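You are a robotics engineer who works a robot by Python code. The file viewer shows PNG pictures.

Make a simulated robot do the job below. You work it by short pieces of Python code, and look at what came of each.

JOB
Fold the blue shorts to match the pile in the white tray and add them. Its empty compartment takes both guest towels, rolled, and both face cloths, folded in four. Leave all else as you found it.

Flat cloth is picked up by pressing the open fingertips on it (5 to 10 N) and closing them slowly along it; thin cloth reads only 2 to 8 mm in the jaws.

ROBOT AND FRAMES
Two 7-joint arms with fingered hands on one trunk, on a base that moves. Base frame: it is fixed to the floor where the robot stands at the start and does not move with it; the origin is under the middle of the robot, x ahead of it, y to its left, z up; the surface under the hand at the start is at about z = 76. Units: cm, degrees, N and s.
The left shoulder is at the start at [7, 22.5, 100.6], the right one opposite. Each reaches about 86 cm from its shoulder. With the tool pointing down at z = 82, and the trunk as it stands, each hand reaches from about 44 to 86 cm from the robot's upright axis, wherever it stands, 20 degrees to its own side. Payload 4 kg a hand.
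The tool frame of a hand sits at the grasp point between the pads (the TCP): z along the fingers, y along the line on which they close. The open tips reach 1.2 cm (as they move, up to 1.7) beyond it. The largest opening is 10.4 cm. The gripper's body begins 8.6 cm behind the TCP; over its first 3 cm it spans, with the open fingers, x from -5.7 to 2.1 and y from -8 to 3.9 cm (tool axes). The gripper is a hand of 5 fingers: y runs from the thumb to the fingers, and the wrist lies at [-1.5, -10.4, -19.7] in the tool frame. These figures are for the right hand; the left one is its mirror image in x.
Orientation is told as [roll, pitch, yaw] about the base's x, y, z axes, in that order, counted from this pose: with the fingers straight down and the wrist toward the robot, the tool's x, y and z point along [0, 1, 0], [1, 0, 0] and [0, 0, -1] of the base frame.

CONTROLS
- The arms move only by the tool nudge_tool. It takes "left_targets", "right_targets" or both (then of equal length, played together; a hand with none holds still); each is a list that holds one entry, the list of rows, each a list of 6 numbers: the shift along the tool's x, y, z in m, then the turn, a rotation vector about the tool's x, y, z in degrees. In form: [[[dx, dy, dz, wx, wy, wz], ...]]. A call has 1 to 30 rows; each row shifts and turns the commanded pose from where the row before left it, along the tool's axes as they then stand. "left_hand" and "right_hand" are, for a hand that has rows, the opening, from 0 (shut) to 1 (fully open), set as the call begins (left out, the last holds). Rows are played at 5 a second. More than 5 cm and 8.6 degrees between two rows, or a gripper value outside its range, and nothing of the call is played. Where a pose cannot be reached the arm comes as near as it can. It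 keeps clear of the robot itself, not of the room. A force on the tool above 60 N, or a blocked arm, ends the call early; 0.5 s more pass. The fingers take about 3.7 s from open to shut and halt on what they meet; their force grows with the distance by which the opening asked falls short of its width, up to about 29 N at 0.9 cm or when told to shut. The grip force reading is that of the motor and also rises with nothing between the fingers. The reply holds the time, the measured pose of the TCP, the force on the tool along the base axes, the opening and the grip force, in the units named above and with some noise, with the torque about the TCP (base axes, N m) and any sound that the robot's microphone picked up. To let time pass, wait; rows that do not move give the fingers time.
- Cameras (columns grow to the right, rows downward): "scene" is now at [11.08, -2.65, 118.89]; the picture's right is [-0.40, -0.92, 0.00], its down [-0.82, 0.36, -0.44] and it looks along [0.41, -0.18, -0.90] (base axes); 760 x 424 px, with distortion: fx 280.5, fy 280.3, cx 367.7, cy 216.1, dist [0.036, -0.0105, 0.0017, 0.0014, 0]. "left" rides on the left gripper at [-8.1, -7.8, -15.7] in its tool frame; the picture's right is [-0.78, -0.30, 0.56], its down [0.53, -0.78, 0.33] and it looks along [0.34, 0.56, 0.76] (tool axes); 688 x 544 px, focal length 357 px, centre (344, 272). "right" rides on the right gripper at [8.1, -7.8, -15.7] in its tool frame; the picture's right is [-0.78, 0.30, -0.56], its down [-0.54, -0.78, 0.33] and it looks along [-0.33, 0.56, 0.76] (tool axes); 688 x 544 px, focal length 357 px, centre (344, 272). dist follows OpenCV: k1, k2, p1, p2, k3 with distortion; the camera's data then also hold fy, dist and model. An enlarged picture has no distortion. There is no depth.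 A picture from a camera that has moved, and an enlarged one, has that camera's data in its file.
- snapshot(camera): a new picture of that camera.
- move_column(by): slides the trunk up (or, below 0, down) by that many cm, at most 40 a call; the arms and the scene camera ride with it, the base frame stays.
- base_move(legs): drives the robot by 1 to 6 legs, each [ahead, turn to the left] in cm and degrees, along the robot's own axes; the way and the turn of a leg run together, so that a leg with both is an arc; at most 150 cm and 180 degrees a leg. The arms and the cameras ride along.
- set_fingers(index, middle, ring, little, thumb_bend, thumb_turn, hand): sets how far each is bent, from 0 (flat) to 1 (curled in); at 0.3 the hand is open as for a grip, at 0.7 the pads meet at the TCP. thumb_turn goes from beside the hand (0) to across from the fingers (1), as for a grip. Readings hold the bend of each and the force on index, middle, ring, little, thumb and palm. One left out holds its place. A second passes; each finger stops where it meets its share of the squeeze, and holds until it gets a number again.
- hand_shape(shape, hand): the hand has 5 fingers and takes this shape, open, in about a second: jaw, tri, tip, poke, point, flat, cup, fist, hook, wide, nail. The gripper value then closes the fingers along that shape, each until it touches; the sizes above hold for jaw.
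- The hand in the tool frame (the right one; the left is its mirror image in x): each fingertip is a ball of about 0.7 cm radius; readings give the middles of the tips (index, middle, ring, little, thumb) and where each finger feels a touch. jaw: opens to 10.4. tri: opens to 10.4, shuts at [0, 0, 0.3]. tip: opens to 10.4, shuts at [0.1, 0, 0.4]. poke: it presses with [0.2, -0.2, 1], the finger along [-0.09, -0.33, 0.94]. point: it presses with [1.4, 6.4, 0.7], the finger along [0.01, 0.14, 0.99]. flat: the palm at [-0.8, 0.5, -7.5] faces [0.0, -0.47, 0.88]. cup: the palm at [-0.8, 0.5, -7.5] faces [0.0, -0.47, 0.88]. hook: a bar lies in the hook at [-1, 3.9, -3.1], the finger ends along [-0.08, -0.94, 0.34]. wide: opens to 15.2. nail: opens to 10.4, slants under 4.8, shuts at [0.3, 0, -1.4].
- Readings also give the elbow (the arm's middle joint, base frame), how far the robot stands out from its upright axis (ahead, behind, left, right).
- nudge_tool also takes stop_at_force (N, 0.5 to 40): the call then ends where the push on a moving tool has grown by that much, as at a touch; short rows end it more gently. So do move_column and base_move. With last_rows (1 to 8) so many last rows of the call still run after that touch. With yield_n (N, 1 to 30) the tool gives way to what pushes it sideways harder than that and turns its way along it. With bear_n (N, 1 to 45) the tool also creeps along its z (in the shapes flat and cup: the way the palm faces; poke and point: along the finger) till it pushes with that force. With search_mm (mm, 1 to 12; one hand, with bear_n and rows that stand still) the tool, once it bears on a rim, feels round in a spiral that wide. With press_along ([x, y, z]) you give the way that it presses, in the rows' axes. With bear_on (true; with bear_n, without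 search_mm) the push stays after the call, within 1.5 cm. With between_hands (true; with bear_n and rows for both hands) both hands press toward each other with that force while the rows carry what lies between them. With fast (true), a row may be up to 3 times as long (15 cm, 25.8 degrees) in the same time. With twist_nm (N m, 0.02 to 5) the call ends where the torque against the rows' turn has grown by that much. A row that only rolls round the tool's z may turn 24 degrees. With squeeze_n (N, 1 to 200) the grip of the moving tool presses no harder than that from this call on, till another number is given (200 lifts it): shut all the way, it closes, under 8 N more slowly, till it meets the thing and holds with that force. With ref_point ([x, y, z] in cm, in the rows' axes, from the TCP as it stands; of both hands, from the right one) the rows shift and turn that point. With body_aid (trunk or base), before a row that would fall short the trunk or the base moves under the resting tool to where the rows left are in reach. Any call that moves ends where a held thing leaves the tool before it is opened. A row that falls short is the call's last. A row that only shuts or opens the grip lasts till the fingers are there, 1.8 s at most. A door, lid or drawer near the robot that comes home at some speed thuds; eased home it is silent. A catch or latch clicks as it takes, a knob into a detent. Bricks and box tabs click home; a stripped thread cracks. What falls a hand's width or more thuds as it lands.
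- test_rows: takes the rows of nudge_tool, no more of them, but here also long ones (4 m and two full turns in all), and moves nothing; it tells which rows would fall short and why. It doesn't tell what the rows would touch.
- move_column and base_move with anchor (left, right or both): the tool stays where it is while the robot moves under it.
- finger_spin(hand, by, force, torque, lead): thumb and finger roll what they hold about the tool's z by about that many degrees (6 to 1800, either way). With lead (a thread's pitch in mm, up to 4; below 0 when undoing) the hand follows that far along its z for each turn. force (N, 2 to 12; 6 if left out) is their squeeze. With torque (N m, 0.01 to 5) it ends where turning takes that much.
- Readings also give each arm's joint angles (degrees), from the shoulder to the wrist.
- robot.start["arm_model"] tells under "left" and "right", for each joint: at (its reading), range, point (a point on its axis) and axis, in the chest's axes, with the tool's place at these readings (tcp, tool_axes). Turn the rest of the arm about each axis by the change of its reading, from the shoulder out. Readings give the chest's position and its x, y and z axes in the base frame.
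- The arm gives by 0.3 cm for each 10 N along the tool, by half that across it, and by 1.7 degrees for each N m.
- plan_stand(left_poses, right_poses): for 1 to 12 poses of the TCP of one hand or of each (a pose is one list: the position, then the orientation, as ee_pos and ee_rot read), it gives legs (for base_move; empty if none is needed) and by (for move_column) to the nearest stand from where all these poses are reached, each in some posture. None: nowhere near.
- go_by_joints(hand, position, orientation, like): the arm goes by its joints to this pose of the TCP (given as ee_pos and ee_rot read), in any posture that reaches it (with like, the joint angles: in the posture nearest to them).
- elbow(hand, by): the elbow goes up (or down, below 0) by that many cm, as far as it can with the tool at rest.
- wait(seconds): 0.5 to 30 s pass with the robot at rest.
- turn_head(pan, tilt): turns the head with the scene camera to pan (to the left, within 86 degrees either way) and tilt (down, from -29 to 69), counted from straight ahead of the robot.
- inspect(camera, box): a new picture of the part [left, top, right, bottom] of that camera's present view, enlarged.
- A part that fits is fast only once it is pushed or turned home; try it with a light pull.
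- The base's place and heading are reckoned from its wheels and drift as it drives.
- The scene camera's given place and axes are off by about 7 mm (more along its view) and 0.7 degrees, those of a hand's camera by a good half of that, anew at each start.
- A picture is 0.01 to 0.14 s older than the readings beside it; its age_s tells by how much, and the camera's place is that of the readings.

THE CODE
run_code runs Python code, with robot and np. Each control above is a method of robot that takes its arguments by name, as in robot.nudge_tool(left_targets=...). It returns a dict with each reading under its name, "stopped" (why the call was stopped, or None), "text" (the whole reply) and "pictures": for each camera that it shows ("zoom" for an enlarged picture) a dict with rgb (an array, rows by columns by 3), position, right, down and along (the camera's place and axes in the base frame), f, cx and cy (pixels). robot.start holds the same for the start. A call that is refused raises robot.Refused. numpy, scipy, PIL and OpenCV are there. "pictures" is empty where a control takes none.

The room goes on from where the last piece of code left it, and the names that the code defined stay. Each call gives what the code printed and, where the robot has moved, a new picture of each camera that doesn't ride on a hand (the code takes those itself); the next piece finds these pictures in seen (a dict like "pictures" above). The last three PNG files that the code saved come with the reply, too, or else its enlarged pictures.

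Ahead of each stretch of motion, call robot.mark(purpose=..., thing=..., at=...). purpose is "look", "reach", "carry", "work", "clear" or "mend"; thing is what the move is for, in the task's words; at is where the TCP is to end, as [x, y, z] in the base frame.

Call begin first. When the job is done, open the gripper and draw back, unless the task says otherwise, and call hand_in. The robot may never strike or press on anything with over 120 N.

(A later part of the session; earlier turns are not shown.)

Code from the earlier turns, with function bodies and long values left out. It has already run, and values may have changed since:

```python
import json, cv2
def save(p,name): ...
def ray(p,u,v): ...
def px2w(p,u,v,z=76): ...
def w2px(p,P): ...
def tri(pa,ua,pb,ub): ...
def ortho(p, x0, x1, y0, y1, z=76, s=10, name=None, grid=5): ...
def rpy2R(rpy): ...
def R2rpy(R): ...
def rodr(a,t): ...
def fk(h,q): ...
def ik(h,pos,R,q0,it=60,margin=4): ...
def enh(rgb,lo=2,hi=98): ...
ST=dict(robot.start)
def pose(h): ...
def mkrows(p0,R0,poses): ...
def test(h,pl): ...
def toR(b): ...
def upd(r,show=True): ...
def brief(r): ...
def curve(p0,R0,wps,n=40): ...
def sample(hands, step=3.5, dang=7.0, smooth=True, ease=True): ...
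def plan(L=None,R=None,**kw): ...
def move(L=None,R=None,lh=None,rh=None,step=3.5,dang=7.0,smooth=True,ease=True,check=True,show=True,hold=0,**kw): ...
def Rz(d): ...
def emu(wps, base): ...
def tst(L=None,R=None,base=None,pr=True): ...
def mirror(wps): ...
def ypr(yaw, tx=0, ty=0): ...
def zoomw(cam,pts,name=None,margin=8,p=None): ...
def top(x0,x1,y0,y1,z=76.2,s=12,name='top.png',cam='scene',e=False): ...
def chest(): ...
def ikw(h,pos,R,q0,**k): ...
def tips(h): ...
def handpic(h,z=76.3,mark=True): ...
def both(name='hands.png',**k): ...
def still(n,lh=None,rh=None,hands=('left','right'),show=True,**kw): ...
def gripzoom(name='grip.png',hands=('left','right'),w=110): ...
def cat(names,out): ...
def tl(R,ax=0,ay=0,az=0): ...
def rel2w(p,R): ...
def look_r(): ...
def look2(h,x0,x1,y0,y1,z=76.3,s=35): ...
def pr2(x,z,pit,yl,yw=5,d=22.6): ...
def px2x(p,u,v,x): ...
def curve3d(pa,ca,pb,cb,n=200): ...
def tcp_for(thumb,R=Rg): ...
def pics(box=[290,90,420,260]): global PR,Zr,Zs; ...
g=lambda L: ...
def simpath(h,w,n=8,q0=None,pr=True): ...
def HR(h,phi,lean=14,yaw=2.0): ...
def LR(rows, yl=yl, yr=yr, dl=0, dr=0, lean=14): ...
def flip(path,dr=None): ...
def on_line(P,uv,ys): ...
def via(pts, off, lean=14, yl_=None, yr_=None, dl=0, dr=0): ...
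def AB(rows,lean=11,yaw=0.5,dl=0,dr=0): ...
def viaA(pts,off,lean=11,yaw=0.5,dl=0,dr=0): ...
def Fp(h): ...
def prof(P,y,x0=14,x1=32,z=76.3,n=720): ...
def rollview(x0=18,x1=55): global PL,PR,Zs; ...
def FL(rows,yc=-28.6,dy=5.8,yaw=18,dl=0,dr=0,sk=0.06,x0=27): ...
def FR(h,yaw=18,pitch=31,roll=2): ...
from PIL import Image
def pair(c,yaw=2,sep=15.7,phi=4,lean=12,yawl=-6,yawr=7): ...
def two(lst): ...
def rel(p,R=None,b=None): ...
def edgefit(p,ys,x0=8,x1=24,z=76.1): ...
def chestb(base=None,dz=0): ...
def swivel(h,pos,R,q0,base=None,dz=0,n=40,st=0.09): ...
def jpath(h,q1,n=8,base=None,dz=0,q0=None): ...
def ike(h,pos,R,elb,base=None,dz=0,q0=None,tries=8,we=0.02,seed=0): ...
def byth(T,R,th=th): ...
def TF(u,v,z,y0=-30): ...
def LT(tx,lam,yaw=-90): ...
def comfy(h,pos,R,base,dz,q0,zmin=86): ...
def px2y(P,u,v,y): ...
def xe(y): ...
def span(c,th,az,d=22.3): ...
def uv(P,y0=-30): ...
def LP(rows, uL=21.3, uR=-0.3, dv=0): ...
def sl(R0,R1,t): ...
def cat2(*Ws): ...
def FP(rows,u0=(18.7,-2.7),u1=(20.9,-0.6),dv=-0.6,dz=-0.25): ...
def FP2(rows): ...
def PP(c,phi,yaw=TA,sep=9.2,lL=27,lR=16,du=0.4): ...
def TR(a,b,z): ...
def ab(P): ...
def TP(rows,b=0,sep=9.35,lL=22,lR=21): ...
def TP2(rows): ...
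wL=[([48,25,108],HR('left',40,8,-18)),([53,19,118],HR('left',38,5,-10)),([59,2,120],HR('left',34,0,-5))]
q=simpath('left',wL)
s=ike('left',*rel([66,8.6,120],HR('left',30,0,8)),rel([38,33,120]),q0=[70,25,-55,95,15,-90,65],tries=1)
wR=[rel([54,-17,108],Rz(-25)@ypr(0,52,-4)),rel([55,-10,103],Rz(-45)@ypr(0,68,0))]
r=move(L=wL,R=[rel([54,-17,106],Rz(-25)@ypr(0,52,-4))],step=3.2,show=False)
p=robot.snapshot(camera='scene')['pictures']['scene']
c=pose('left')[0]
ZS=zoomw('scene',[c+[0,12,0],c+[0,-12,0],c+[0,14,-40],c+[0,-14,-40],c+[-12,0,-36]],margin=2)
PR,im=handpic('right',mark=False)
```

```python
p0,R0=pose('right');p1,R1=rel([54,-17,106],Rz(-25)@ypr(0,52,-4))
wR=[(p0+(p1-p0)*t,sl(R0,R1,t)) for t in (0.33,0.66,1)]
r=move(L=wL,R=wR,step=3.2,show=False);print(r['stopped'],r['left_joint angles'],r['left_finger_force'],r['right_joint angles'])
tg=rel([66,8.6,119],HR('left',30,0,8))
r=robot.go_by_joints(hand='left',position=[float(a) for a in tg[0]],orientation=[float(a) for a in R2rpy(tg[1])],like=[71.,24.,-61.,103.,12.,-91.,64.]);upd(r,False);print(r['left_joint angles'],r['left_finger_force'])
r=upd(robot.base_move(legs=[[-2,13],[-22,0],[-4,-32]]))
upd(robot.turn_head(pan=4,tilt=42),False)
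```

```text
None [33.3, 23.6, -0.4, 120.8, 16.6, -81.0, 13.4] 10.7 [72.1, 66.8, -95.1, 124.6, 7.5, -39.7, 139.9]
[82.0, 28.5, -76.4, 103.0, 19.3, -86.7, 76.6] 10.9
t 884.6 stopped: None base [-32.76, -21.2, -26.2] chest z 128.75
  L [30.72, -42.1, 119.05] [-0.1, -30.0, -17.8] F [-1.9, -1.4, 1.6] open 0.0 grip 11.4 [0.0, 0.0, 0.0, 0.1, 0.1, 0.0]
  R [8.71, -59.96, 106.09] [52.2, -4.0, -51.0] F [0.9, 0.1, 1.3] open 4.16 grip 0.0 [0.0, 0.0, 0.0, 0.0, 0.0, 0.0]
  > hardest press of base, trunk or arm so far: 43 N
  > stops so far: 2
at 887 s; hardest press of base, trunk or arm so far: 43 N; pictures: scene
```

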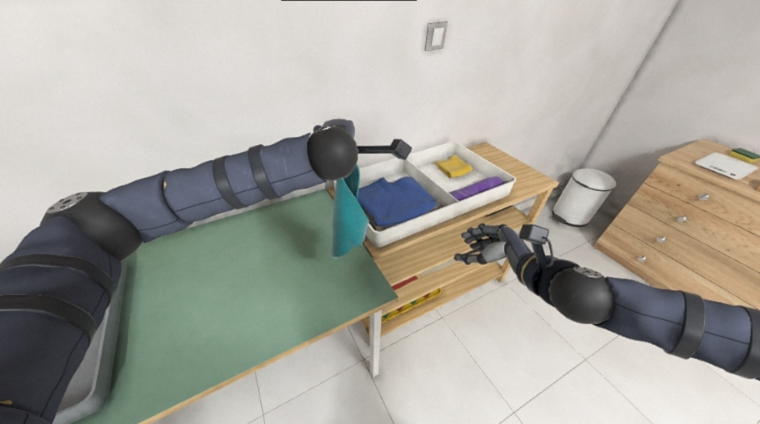

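```python
p=robot.snapshot(camera='scene')['pictures']['scene']
k=edgefit(p,range(-46,10,4),x0=8,x1=22);print('corner',px2w(p,398,297,76.1))
c=pose('left')[0]
ZS=zoomw('scene',[c+[0,12,-6],c+[0,-12,-6],c+[0,14,-40],c+[0,-14,-40],c+[-12,0,-36]],margin=2);Image.fromarray(enh(ZS['rgb'])).save('z.png')
PL,PR=both(mark=False)
```

```text
[[-46.0, 18.9], [-42.0, 18.55], [-38.0, 18.2], [-34.0, 17.85], [-30.0, 17.45], [-26.0, 17.1], [-22.0, 16.75], [-18.0, 16.4], [-14.0, 16.0], [-10.0, 15.7], [-6.0, 15.35], [-2.0, 14.95], [2.0, 14.65], [6.0, 14.3]]
[-0.08892857 14.80357143]
corner [ 19.25073575 -52.52163479  76.1       ]
at 891 s; hardest press of base, trunk or arm so far: 43 N; pictures: z.png, hands.png
```

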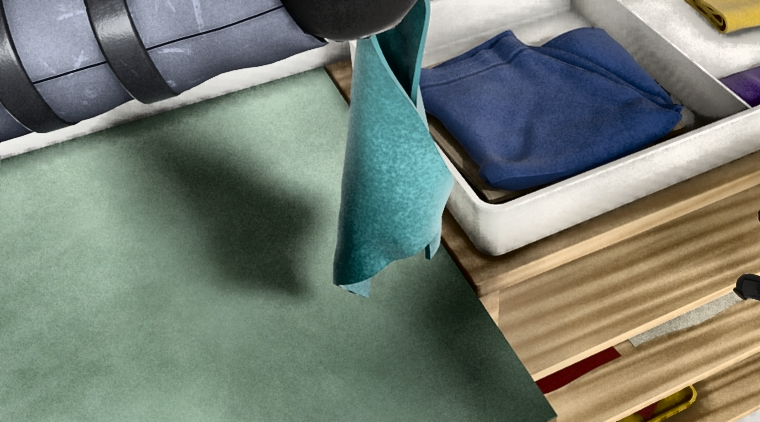

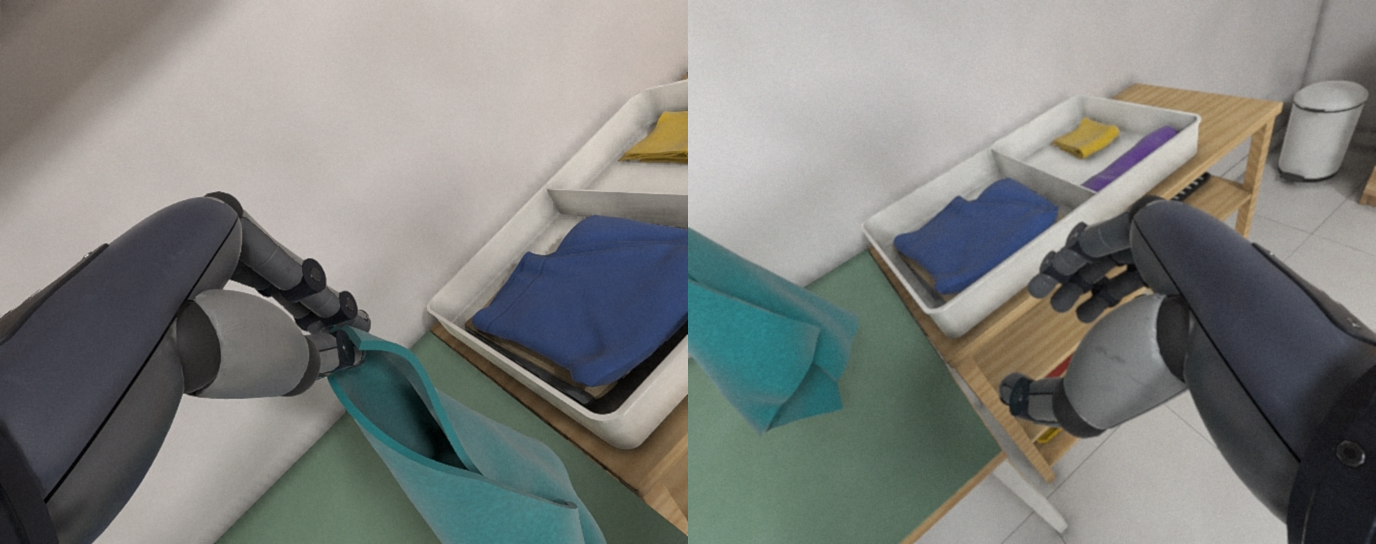

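```python
def xe(y): return 14.8-0.0889*y
TA=5.08
ZR=robot.inspect(camera='right',box=[0,230,250,450])['pictures']['zoom'];Image.fromarray(enh(ZR['rgb'])).save('r.png')
ZS=robot.inspect(camera='scene',box=[320,185,390,265])['pictures']['zoom'];Image.fromarray(enh(ZS['rgb'])).save('z.png')
ZL=robot.inspect(camera='left',box=[430,380,640,544])['pictures']['zoom'];Image.fromarray(enh(ZL['rgb'])).save('l.png')
print(tri(PL,(577,507),PR,(134,326)),ZS['position'],PR['position'],PL['position'])
```

```text
(array([ 28.18373833, -45.67347586,  99.43848273]), np.float64(1.0116530883270822)) [-20.09 -26.69 150.04] [ -2.64 -57.68 121.5 ] [ 14.4  -45.31 128.75]
at 892 s; hardest press of base, trunk or arm so far: 43 N; pictures: r.png, z.png, l.png
```

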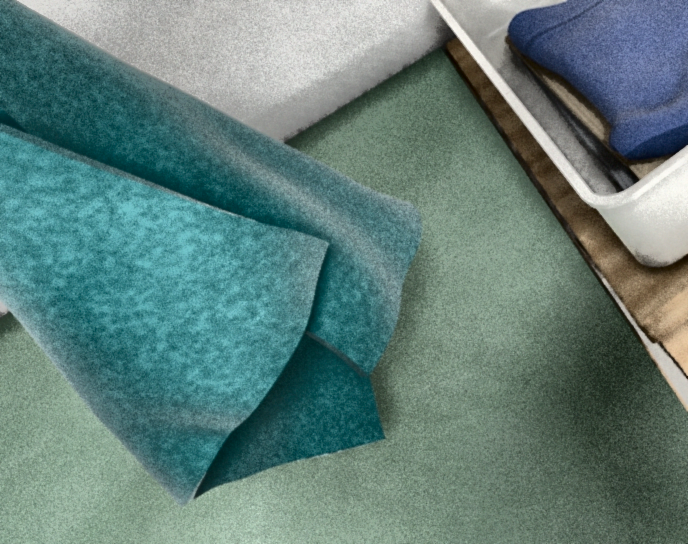

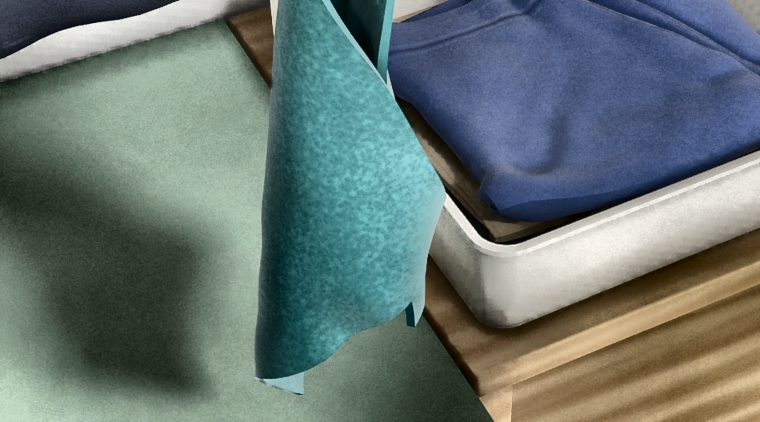

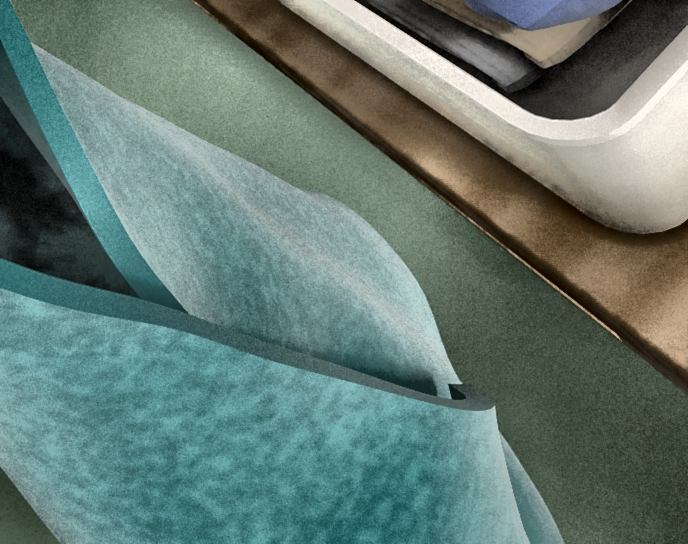

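```python
b0=ST['robot x, y, heading'];print(ST['left_joint angles'],ST['right_joint angles'])
for yaw in (55,75):
  for nm,v,z,tx,dz in (('air',-2,105,0,-9),('mid',-17,87,-15,-14),('end',-2,78.6,0,-14)):
    print(yaw,nm,comfy('left',TF(19,v,z),LT(tx,12,yaw),b0,dz,[80,20,-80,70,-10,-80,140]))
print('hem',curve3d(ZR,[(328,242),(270,225),(180,188),(90,156),(10,125)],ZL,[(452,387),(490,403),(450,402),(360,375),(250,345),(150,320),(0,277)]).round(1))
print('hem S',curve3d(ZS,[(445,195),(425,150),(400,105),(375,70),(340,20)],ZL,[(490,403),(450,402),(360,375),(250,345),(150,320),(0,277),(-150,215)]).round(1))
```

```text
[81.8, 28.5, -76.1, 102.9, 19.4, -86.7, 76.3] [71.7, 66.7, -94.6, 125.0, 7.1, -40.4, 140.4]
55 air (np.float64(0.0), array([ 109.,   16., -119.,   68.,   78., -100.,  135.]), array([ 14., -11., 129.]))
55 mid (np.float64(-0.0), array([ 74.,  -7., -61.,  30.,  19., -91., 123.]), array([  9., -23., 107.]))
55 end (np.float64(0.0), array([  70.,   15.,  -87.,   57.,   36., -100.,  133.]), array([ 14., -11., 104.]))
75 air (np.float64(0.0), array([ 111.,    7., -132.,   54.,   98., -100.,  145.]), array([ 12., -16., 130.]))
75 mid (np.float64(28.0), array([ 83., -11., -92.,  16.,  60., -88., 138.]), array([  8., -25., 111.]))
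75 end (np.float64(0.0), array([  74.,    8.,  -95.,   40.,   52., -100.,  146.]), array([ 13., -16., 106.]))
hem [[ 2.810e+01 -4.580e+01  9.950e+01  4.000e-01]
 [ 2.750e+01 -4.530e+01  1.020e+02  1.000e-01]
 [ 2.550e+01 -4.530e+01  1.061e+02  1.000e-01]
 [ 2.360e+01 -4.540e+01  1.092e+02  0.000e+00]
 [ 2.270e+01 -4.520e+01  1.113e+02  0.000e+00]]
hem S [[ 26.4 -45.6 102.9   0. ]
 [ 25.9 -44.5 106.5   0. ]
 [ 25.9 -43.3 109.5   0. ]
 [ 26.1 -42.3 111.6   0. ]
 [ 26.6 -41.1 114.2   0. ]]
at 892 s; hardest press of base, trunk or arm so far: 43 N; pictures: none, as the robot has not moved
```

```python
robot.mark(purpose='reach',thing='teal face cloth, second corner',at=[26,-45,98])
RA=HR('left',4,-4,-22)
RB=Rz(12-90)@ypr(0,76,0)
wL=[([29.5,-42,117],RA)];wR=[([15,-47.5,104],RB)]
simpath('left',wL);simpath('right',wR);tst(L=wL,R=wR)
```

```text
[ 85.7  22.7 -70.9  87.   46.2 -91.5  59.2] 0.0 elbow [ 16.1  -7.8 127.1]
[ 43.9  29.6 -83.  116.2 -31.4 -83.5 168. ] 0.0 elbow [-24.3 -66.6 107.6]
every row is in reach
at 892 s; hardest press of base, trunk or arm so far: 43 N; pictures: scene
```

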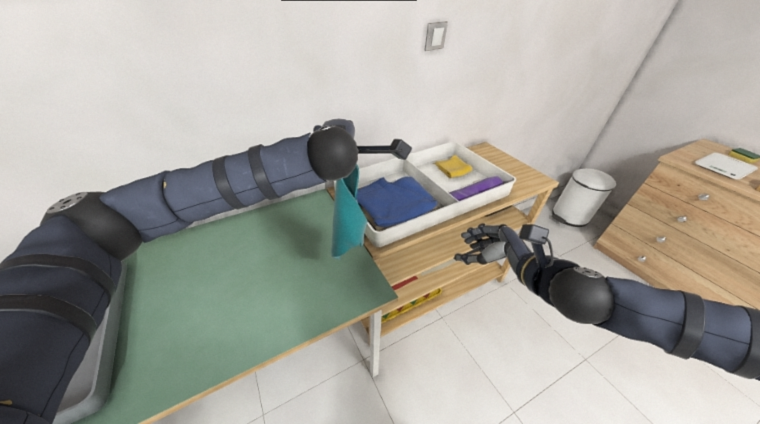

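```python
RB=Rz(12-90)@ypr(0,72,0);wR=[([15,-47.5,104],RB)]
r=move(L=wL,R=wR,rh=0.3,step=2.5,dang=6,hold=5);print(r['left_joint angles'],r['right_joint angles'])
import time;time.sleep(2)
c=pose('left')[0]
ZS=zoomw('scene',[c+[0,12,0],c+[0,-12,0],c+[0,12,-38],c+[0,-12,-38],c+[-12,0,-30]],margin=2);Image.fromarray(enh(ZS['rgb'])).save('z.png')
PL,PR=both(mark=False)
```

```text
t 894.1 stopped: None base [-32.76, -21.2, -26.2] chest z 128.8
  L [29.48, -42.02, 117.02] [4.1, -3.9, -22.0] F [1.2, -0.2, 1.7] open 0.0 grip 10.9 [0.0, 0.0, 0.1, 0.1, 0.0, 0.0]
  R [15.01, -47.48, 104.02] [72.0, 0.1, -78.0] F [0.2, 1.1, 1.6] open 3.12 grip 0.0 [0.0, 0.0, 0.0, 0.0, 0.0, 0.0]
  > left joints allow a turn about the tool's z of: [120.0, -100.0]
  > right joints allow a turn about the tool's z of: [100.0, -350.0]
  > hardest press of base, trunk or arm so far: 43 N
  > stops so far: 2
[85.4, 22.6, -70.5, 87.0, 45.8, -91.8, 59.0] [39.1, 28.3, -75.6, 117.4, -29.1, -82.5, 158.8]
at 897 s; hardest press of base, trunk or arm so far: 43 N; pictures: scene, z.png, hands.png
```

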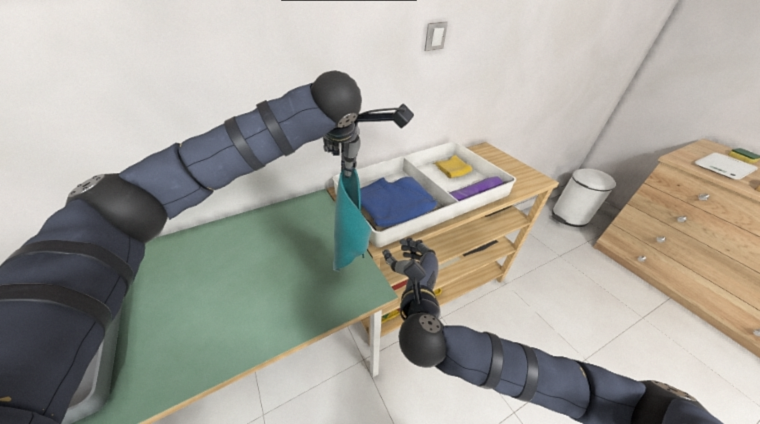

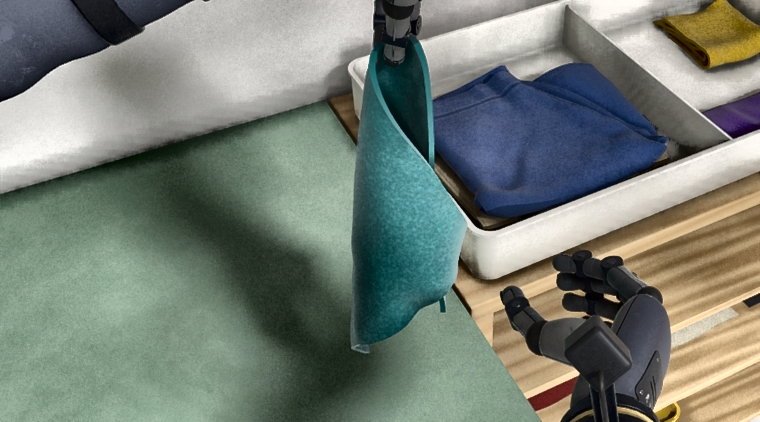

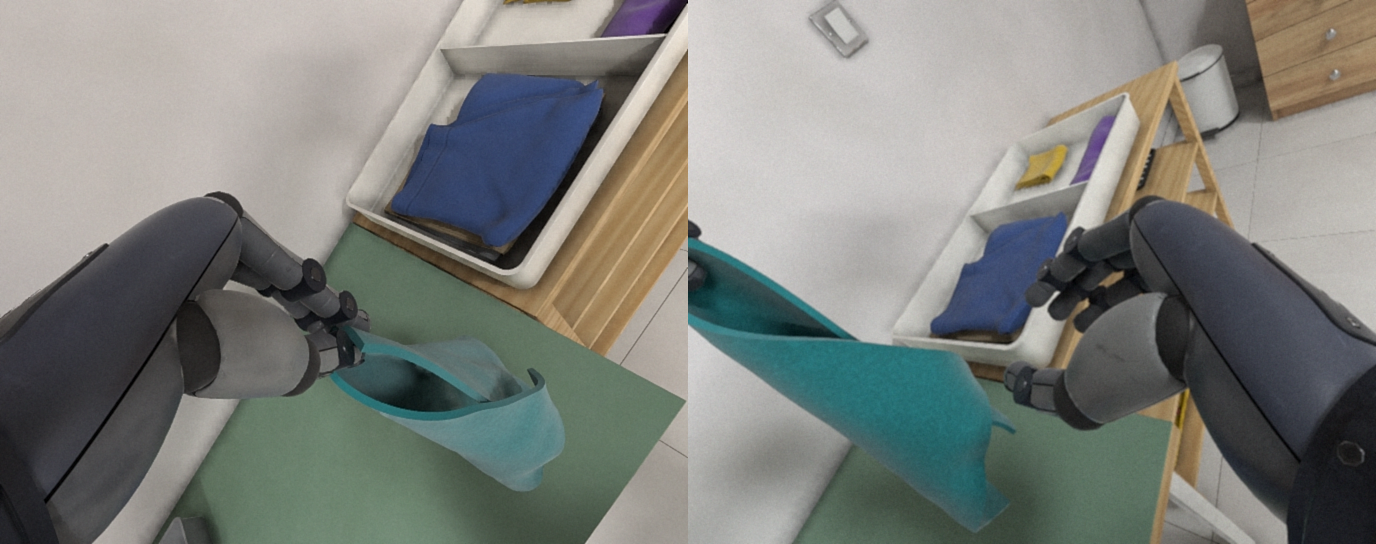

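```python
ZR=robot.inspect(camera='right',box=[220,340,400,482])['pictures']['zoom'];Image.fromarray(enh(ZR['rgb'])).save('r.png')
ZS=robot.inspect(camera='scene',box=[335,220,435,290])['pictures']['zoom'];Image.fromarray(enh(ZS['rgb'])).save('z.png')
print(w2px(ZS,tips('right')).round(0),w2px(ZR,tips('right')).round(0))
```

```text
[[480. 136.]
 [487. 172.]
 [498. 215.]
 [531. 259.]
 [386. 203.]] [[ 462. -150.]
 [ 546. -101.]
 [ 645.  -50.]
 [ 776.  -35.]
 [ 396.  148.]]
at 897 s; hardest press of base, trunk or arm so far: 43 N; pictures: r.png, z.png
```

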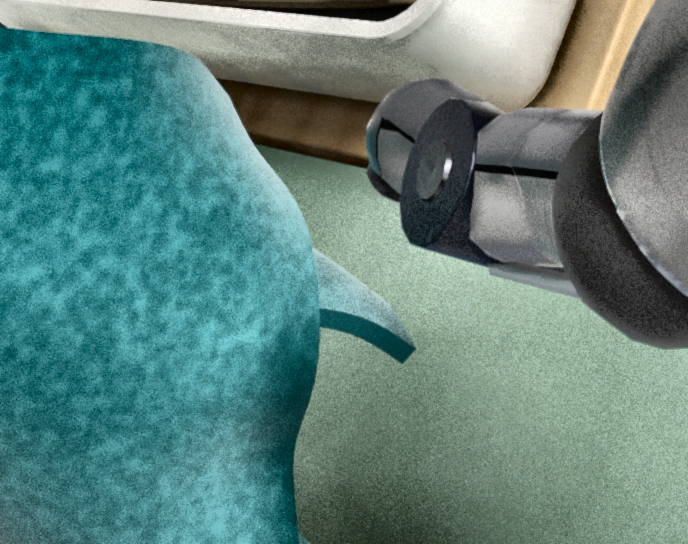

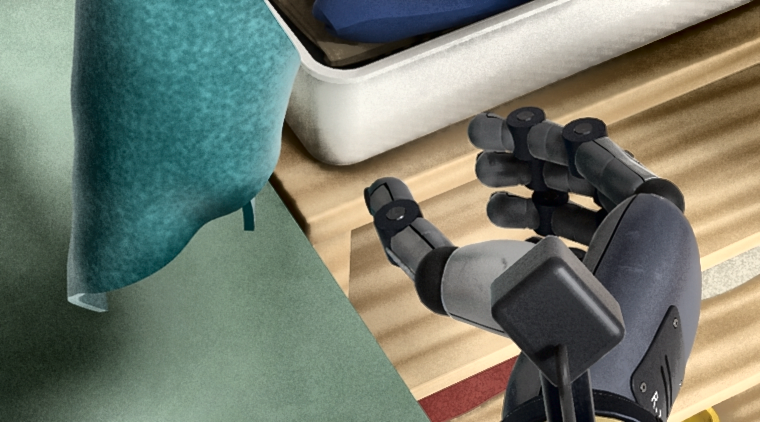

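```python
import inspect as _ins
print(tri(ZS,(249,229),ZR,(409,356)) if True else '')
```

```text
(array([ 24.54361898, -43.63834828,  91.89887342]), np.float64(0.4987719858857123))
at 897 s; hardest press of base, trunk or arm so far: 43 N; pictures: none, as the robot has not moved
```

```python
S=robot.snapshot(camera='scene')['pictures']['scene'];save(S,'scene.png')
PR=robot.snapshot(camera='right')['pictures']['right']
Image.fromarray(np.hstack([np.pad(enh(ZS['rgb']),((0,max(0,ZR['rgb'].shape[0]-ZS['rgb'].shape[0])),(0,0),(0,0))),np.pad(enh(ZR['rgb']),((0,max(0,ZS['rgb'].shape[0]-ZR['rgb'].shape[0])),(0,0),(0,0)))])).save('z.png')
save(PR,'r.png')
print(ZS['rgb'].shape,ZR['rgb'].shape,ZS['position'],ZR['position'],ZS['f'],ZR['f'])
print(tri(ZS,(244,233),ZR,(389,371)))
print(tips('left'),tips('right'))
```

```text
(422, 760, 3) (544, 688, 3) [-20.09 -26.68 150.1 ] [  1.22 -42.47 116.58] 1694.8 1363.9
(array([ 23.67204015, -43.09058358,  93.04026467]), np.float64(0.26746465531149727))
[[ 29.47587875 -43.05863771 116.51471322]
 [ 30.19212623 -41.33786433 116.67004691]
 [ 29.41941066 -39.84035944 123.64592605]
 [ 29.71472285 -38.57743603 124.21681586]
 [ 28.87178776 -41.69422133 116.49621939]] [[ 16.01104816 -49.49662702 104.4125787 ]
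 [ 15.53023143 -49.68809468 102.87480257]
 [ 14.6897387  -49.8741486  101.2933931 ]
 [ 13.06188328 -50.45351421 100.29333199]
 [ 14.75368713 -45.16259547 103.99101756]]
at 897 s; hardest press of base, trunk or arm so far: 43 N; pictures: scene.png, z.png, r.png
```

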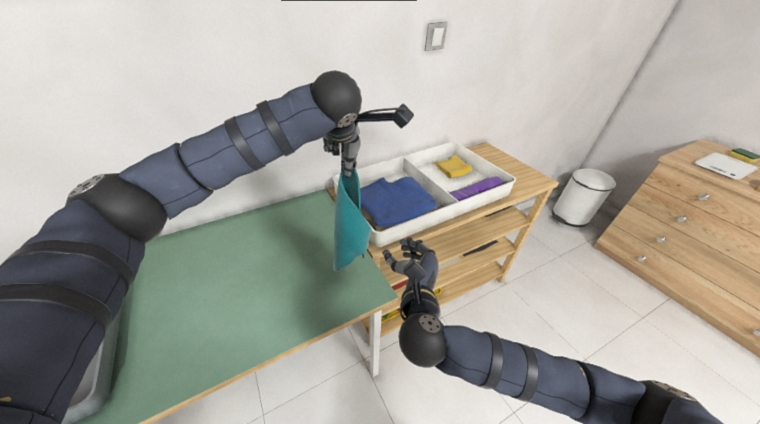

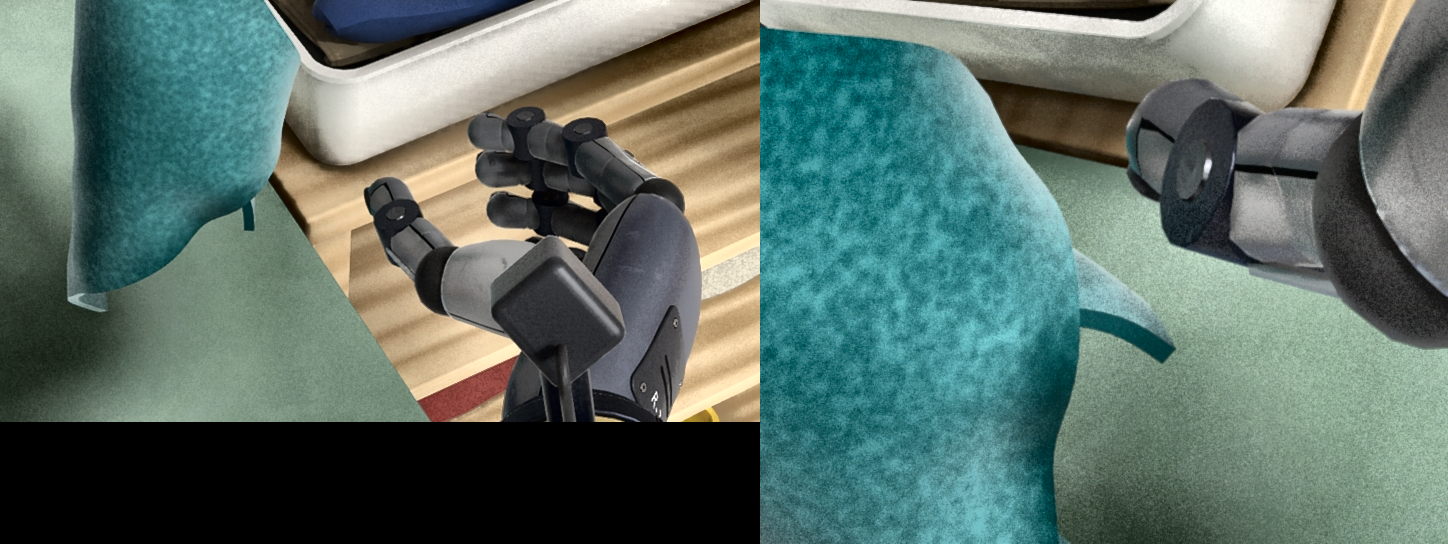

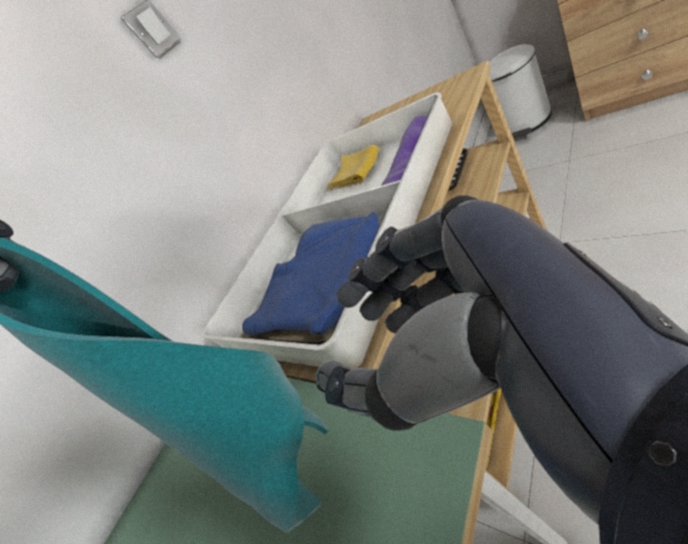

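```python
bs=np.array([5,-4]);br=np.array([20,-15])
cs=np.array([(300,62),(292,100),(282,145),(270,178),(245,204),(205,226),(175,255),(140,282),(105,290)])-bs
cr=np.array([(150,42),(185,50),(225,90),(255,145),(290,195),(315,245),(321,320),(305,420),(295,480),(300,540)])-br
print(curve3d(ZS,cs,ZR,cr).round(1))
print('tip',tri(ZS,np.array((249,229))-bs,ZR,np.array((409,356))-br))
print('hem',curve3d(ZS,np.array([(247,207),(249,218)])-bs,ZR,np.array([(320,318),(360,326),(409,356)])-br).round(1))
# larger zooms
Z1=robot.inspect(camera='scene',box=[325,160,395,280])['pictures']['zoom'];Z2=robot.inspect(camera='right',box=[0,220,360,544])['pictures']['zoom']
Image.fromarray(enh(Z1['rgb'])).save('z1.png');Image.fromarray(enh(Z2['rgb'])).save('z2.png')
PL=robot.snapshot(camera='left')['pictures']['left'];Image.fromarray(enh(PL['rgb'])).save('l.png');print(PL['position'])
print(w2px(PL,[23.7,-43.1,93]))
```

```text
[[ 23.9 -45.5 102.3   0. ]
 [ 24.2 -45.3  99.8   0. ]
 [ 23.3 -44.5  98.4   0. ]
 [ 22.5 -43.6  97.6   0. ]
 [ 22.1 -42.4  97.    0. ]
 [ 22.7 -40.8  95.6   0. ]
 [ 22.3 -39.3  94.9   0. ]
 [ 24.8 -38.6  91.4   1.2]
 [ 28.2 -37.9  87.5   1.8]]
tip (array([ 23.67204015, -43.09058358,  93.04026467]), np.float64(0.26746465531149727))
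hem [[ 23.6 -43.   94.8   0. ]
 [ 23.4 -43.   94.3   0. ]]
[ 17.91 -47.24 131.52]
[557.73265436 428.71101501]
at 897 s; hardest press of base, trunk or arm so far: 43 N; pictures: z1.png, z2.png, l.png
```

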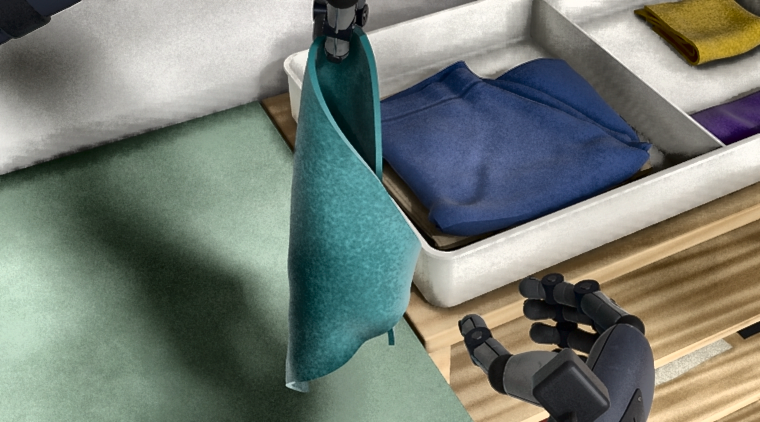

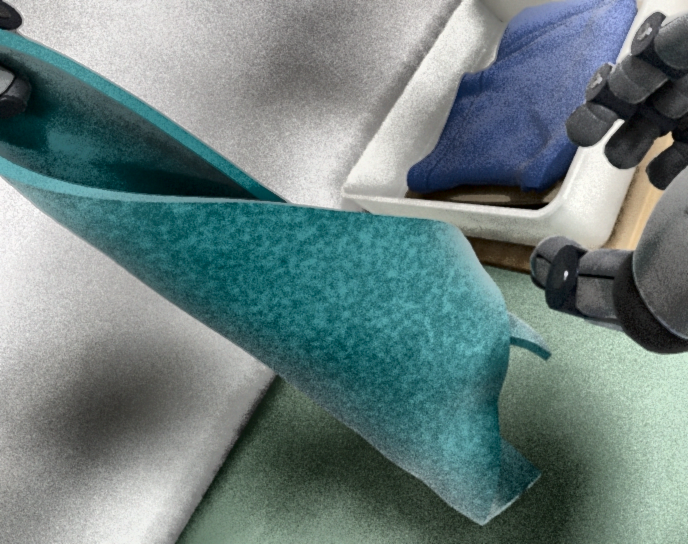

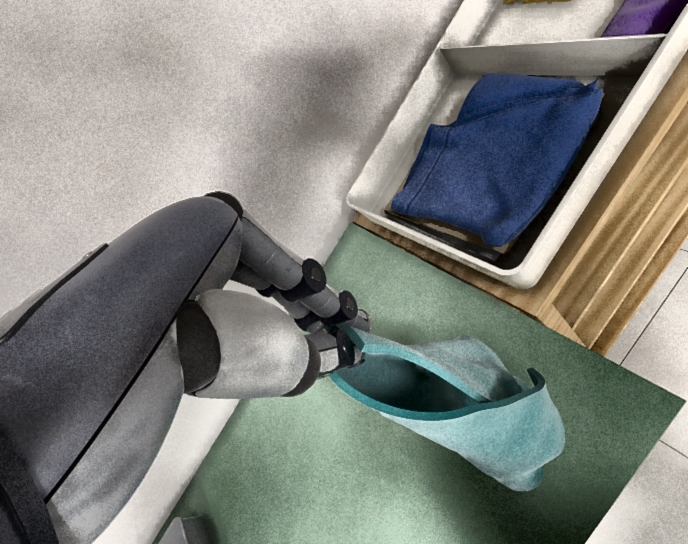

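```python
o=np.array(ZS['position']);n=np.cross(ray(ZS,*(np.array((247,207))-bs)),ray(ZS,*(np.array((249,229))-bs)));n/=np.linalg.norm(n);print('n',n)
for u in [(409,356),(360,326),(322,318),(400,330),(370,297),(345,275),(320,255)]:
    d=ray(ZR,*(np.array(u)-br));o2=np.array(ZR['position']);print(u,(o2+d*((o-o2)@n)/(d@n)).round(1))
def HS(az,pitch=18): return Rz(az-90)@ypr(0,90-pitch,0)
for az in (0,-8,-15):
    R=HS(az);G=np.array([23.6,-43.05,94.7])+Rz(-20)@[1.6,0,0]
    pre=G-Rz(az)@[6,0,0]+[0,0,-0.5]
    print(az,G,pre);simpath('right',[(pre,R),(G,R)])
    tst(R=[(pre,R),(G,R)])
```

```text
n [ 0.29885502  0.95321223 -0.04552061]
(409, 356) [ 23.4 -43.   93.2]
(360, 326) [ 23.7 -43.1  94.6]
(322, 318) [ 23.1 -42.8  96.2]
(400, 330) [ 24.6 -43.4  92.6]
(370, 297) [ 25.6 -43.7  92.8]
(345, 275) [ 26.1 -43.9  93.3]
(320, 255) [ 26.6 -44.   93.9]
0 [ 25.10350819 -43.59723223  94.7       ] [ 19.10350819 -43.59723223  94.2       ]
[ 30.9   8.7 -75.1  89.  -43.7 -84.6 168. ] 0.01 elbow [-22.4 -54.7 100.8]
[ 35.1   1.6 -71.3  76.2 -42.3 -78.1 168. ] 0.02 elbow [-18.6 -52.1 102.2]
every row is in reach
-8 [ 25.10350819 -43.59723223  94.7       ] [ 19.16189978 -42.76219362  94.2       ]
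[ 28.6   1.4 -72.   82.9 -48.2 -90.6 168. ] 0.01 elbow [-21.4 -50.6 100.1]
[ 32.6  -5.2 -66.   69.9 -48.3 -82.5 168. ] 0.03 elbow [-18.  -48.1 101.7]
every row is in reach
-15 [ 25.10350819 -43.59723223  94.7       ] [ 19.30795324 -42.04431796  94.2       ]
[ 25.9  -5.8 -67.   76.  -54.3 -93.6 168. ] 0.0 elbow [-20.9 -46.3  99.8]
[ 29.4 -12.6 -57.9  62.9 -57.4 -83.9 168. ] 0.01 elbow [-17.8 -43.7 101.6]
every row is in reach
at 897 s; hardest press of base, trunk or arm so far: 43 N; pictures: scene
```

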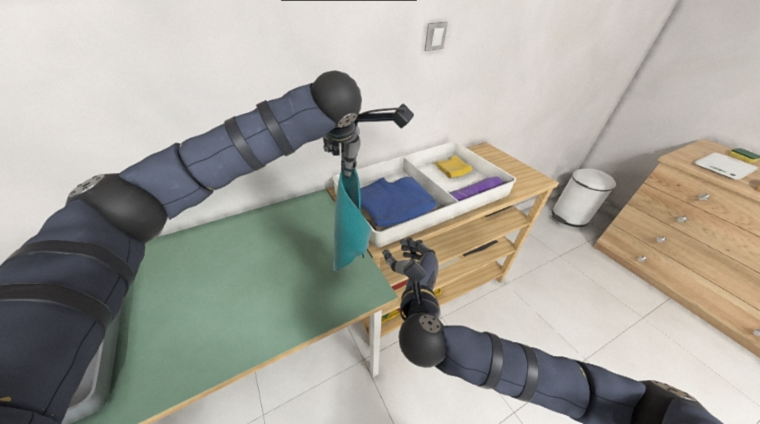

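```python
RG=HS(-4,20);G=np.array([24.9,-43.5,94.8])
robot.mark(purpose='reach',thing='teal face cloth, second corner',at=G.tolist())
pre=np.array([19.6,-42.9,94.3])
move(R=[([16.6,-44.6,97.5],sl(pose('right')[1],RG,0.65)),(pre,RG)],rh=0.22,step=2.5)
print(ST['right_joint angles']);print(tips('right').round(1))
ZS=zoomw('scene',[[17,-37,90],[17,-49,90],[28,-37,101],[28,-49,101]],margin=4)
ZR=robot.inspect(camera='right',box=[220,210,470,420])['pictures']['zoom']
def dot(Z,pts,e=True):
    im=(enh(Z['rgb']) if e else Z['rgb']).copy()
    for p in pts:
        u=w2px(Z,p);cv2.circle(im,(int(u[0]),int(u[1])),4,(255,0,0),1)
    return im
pts=[tips('right')[0],tips('right')[4],G,[23.7,-43.1,93]]
Image.fromarray(dot(ZS,pts)).save('z1.png');Image.fromarray(dot(ZR,pts)).save('z2.png')
PL=robot.snapshot(camera='left')['pictures']['left'];ZL=robot.inspect(camera='left',box=[440,320,688,516])['pictures']['zoom'];Image.fromarray(dot(ZL,pts)).save('l.png')
```

```text
t 898.6 stopped: None base [-32.76, -21.2, -26.2] chest z 128.74
  L [29.49, -41.99, 117.02] [4.1, -3.9, -22.0] F [2.2, 0.1, 1.6] open 0.0 grip 11.0 [0.1, 0.1, 0.0, 0.1, 0.1, 0.0]
  R [19.65, -42.86, 94.32] [70.2, -0.1, -94.1] F [-1.9, 0.4, 1.3] open 2.32 grip 0.1 [0.1, 0.1, 0.1, 0.0, 0.0, 0.0]
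  > right joints allow a turn about the tool's z of: [40.0, -230.0]
  > hardest press of base, trunk or arm so far: 43 N
  > stops so far: 2
[27.0, 2.9, -68.7, 85.8, -47.9, -85.5, 163.0]
[[ 20.1 -44.7  94.7]
 [ 19.5 -44.7  93.2]
 [ 18.6 -44.7  91.8]
 [ 16.9 -44.8  90.7]
 [ 20.1 -40.9  94.2]]
at 900 s; hardest press of base, trunk or arm so far: 43 N; pictures: scene, z1.png, z2.png, l.png
```

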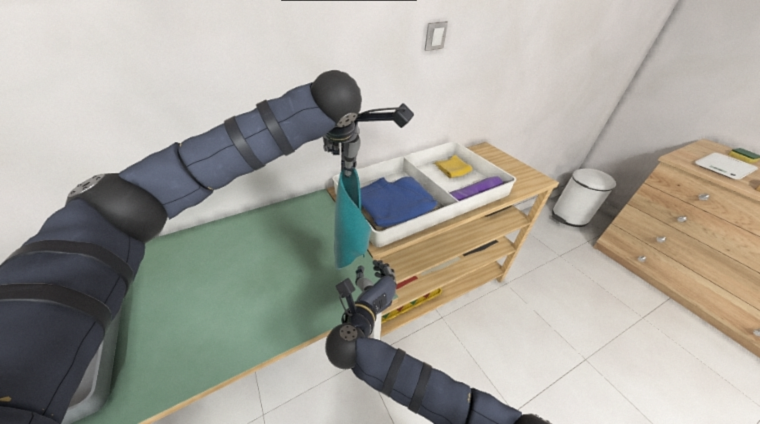

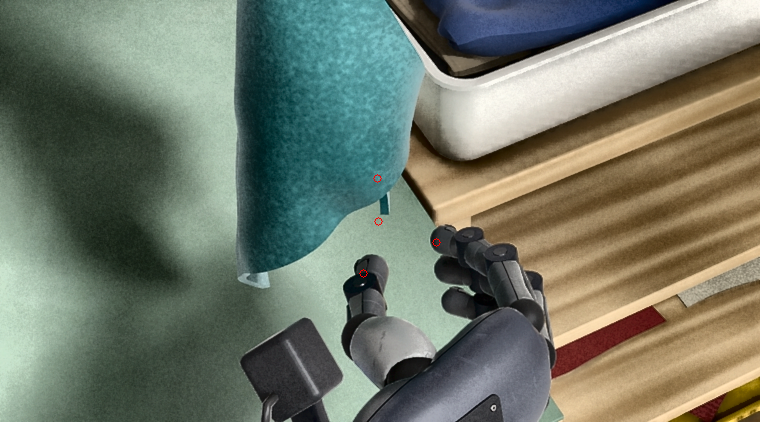

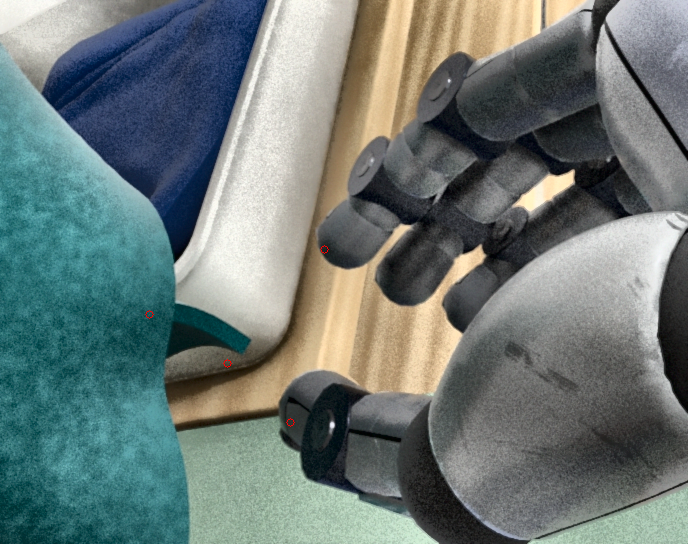

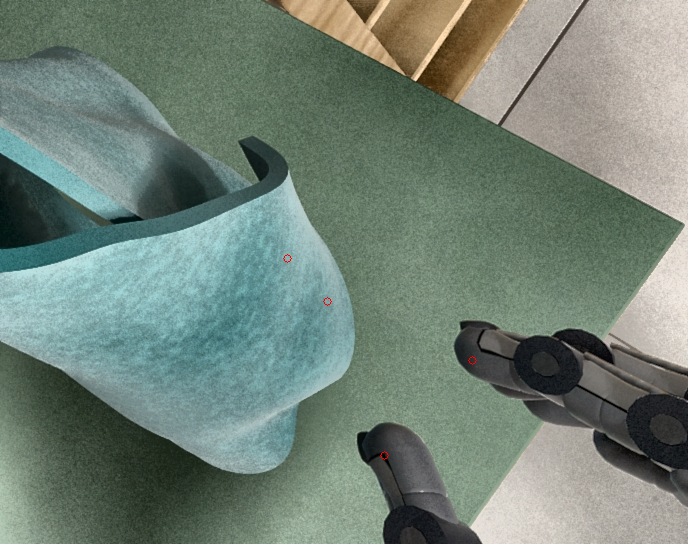

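```python
move(R=[([22.8,-43.15,93.9],RG),([24.7,-43.45,94.6],RG)],rh=0.19,step=1.3)
print(tips('right').round(1))
ZS=zoomw('scene',[[17,-37,90],[17,-49,90],[28,-37,101],[28,-49,101]],margin=4)
ZR=robot.inspect(camera='right',box=[220,210,470,420])['pictures']['zoom']
pts=[tips('right')[0],tips('right')[4],[23.7,-43.1,93]]
Image.fromarray(dot(ZS,pts)).save('z1.png');Image.fromarray(dot(ZR,pts)).save('z2.png')
ZL=robot.inspect(camera='left',box=[440,320,688,516])['pictures']['zoom'];Image.fromarray(dot(ZL,pts)).save('l.png')
```

```text
t 901.7 stopped: None base [-32.76, -21.2, -26.2] chest z 128.75
  L [29.49, -41.99, 117.02] [4.1, -3.9, -22.0] F [2.2, 0.0, 1.4] open 0.0 grip 11.0 [0.1, 0.0, 0.0, 0.0, 0.0, 0.0]
  R [24.73, -43.52, 94.64] [70.1, -0.1, -94.0] F [-1.1, 1.4, 0.6] open 2.11 grip 0.2 [0.0, 0.1, 0.0, 0.1, 0.1, 0.0]
  > right joints allow a turn about the tool's z of: [30.0, -220.0]
  > hardest press of base, trunk or arm so far: 43 N
  > stops so far: 2
[[ 25.  -45.3  95.1]
 [ 24.6 -45.2  93.5]
 [ 23.6 -45.2  91.9]
 [ 22.1 -45.4  91.1]
 [ 25.2 -41.7  94.5]]
at 902 s; hardest press of base, trunk or arm so far: 43 N; pictures: scene, z1.png, z2.png, l.png
```

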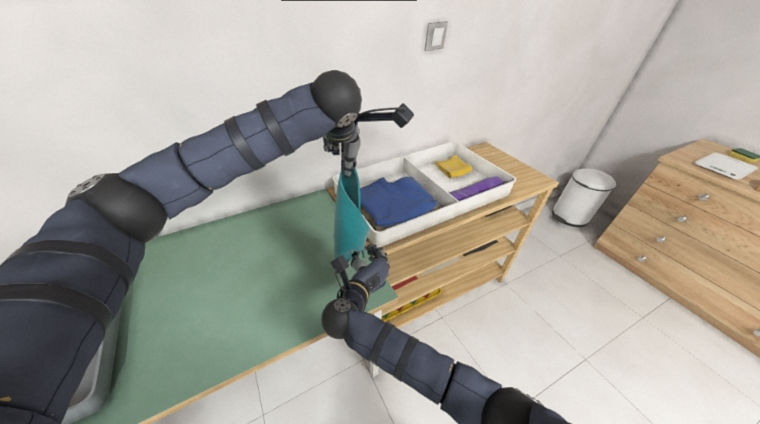

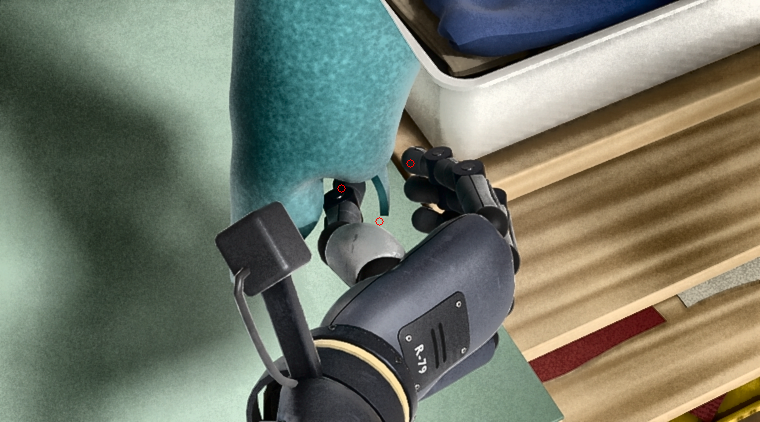

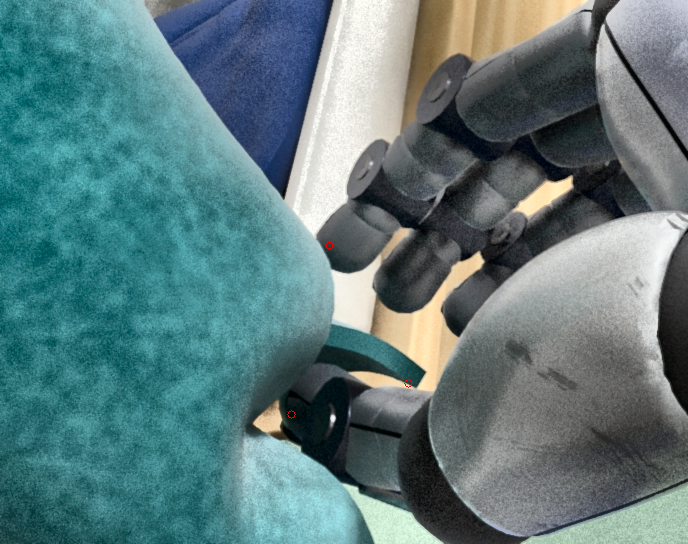

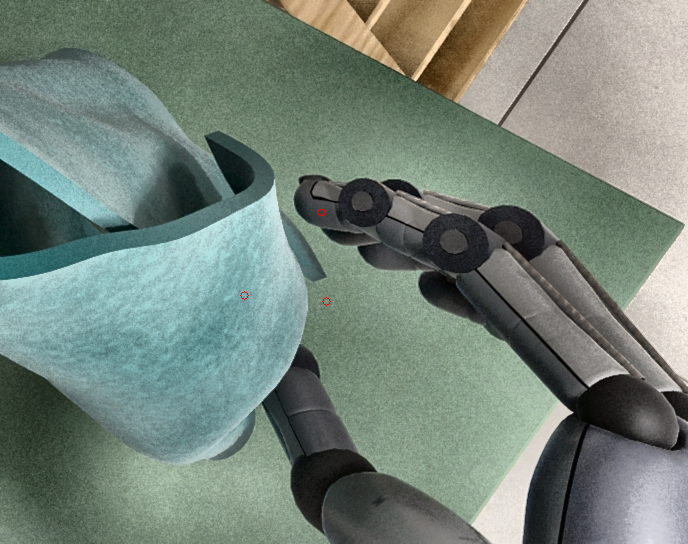

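```python
move(R=[([25.05,-43.5,94.7],RG)],rh=0.0,step=0.2,hold=5,squeeze_n=11)
print(tips('right').round(1))
ZS=zoomw('scene',[[17,-37,90],[17,-49,90],[28,-37,101],[28,-49,101]],margin=4)
ZR=robot.inspect(camera='right',box=[220,210,470,420])['pictures']['zoom']
Image.fromarray(dot(ZS,[])).save('z1.png');Image.fromarray(dot(ZR,[])).save('z2.png')
ZL=robot.inspect(camera='left',box=[440,320,688,516])['pictures']['zoom'];Image.fromarray(dot(ZL,[])).save('l.png')
print(np.linalg.norm(pose('left')[0]-pose('right')[0]))
```

```text
t 904.2 stopped: None base [-32.76, -21.2, -26.2] chest z 128.73
  L [29.5, -41.99, 117.0] [4.1, -3.9, -22.0] F [2.1, -0.1, 1.1] open 0.0 grip 11.0 [0.0, 0.0, 0.1, 0.0, 0.0, 0.1]
  R [25.0, -43.51, 94.6] [69.6, 0.1, -94.0] F [-1.9, 2.0, 2.2] open 0.0 grip 11.5 [0.0, 0.0, 0.0, 0.0, 0.1, 0.0]
  > right joints allow a turn about the tool's z of: [30.0, -220.0]
  > hardest press of base, trunk or arm so far: 43 N
  > stops so far: 2
[[ 25.6 -44.   95. ]
 [ 25.1 -43.6  93.4]
 [ 24.  -43.5  91.9]
 [ 22.4 -43.5  90.9]
 [ 25.4 -42.7  94.5]]
22.89804358455107
at 906 s; hardest press of base, trunk or arm so far: 43 N; pictures: scene, z1.png, z2.png, l.png
```

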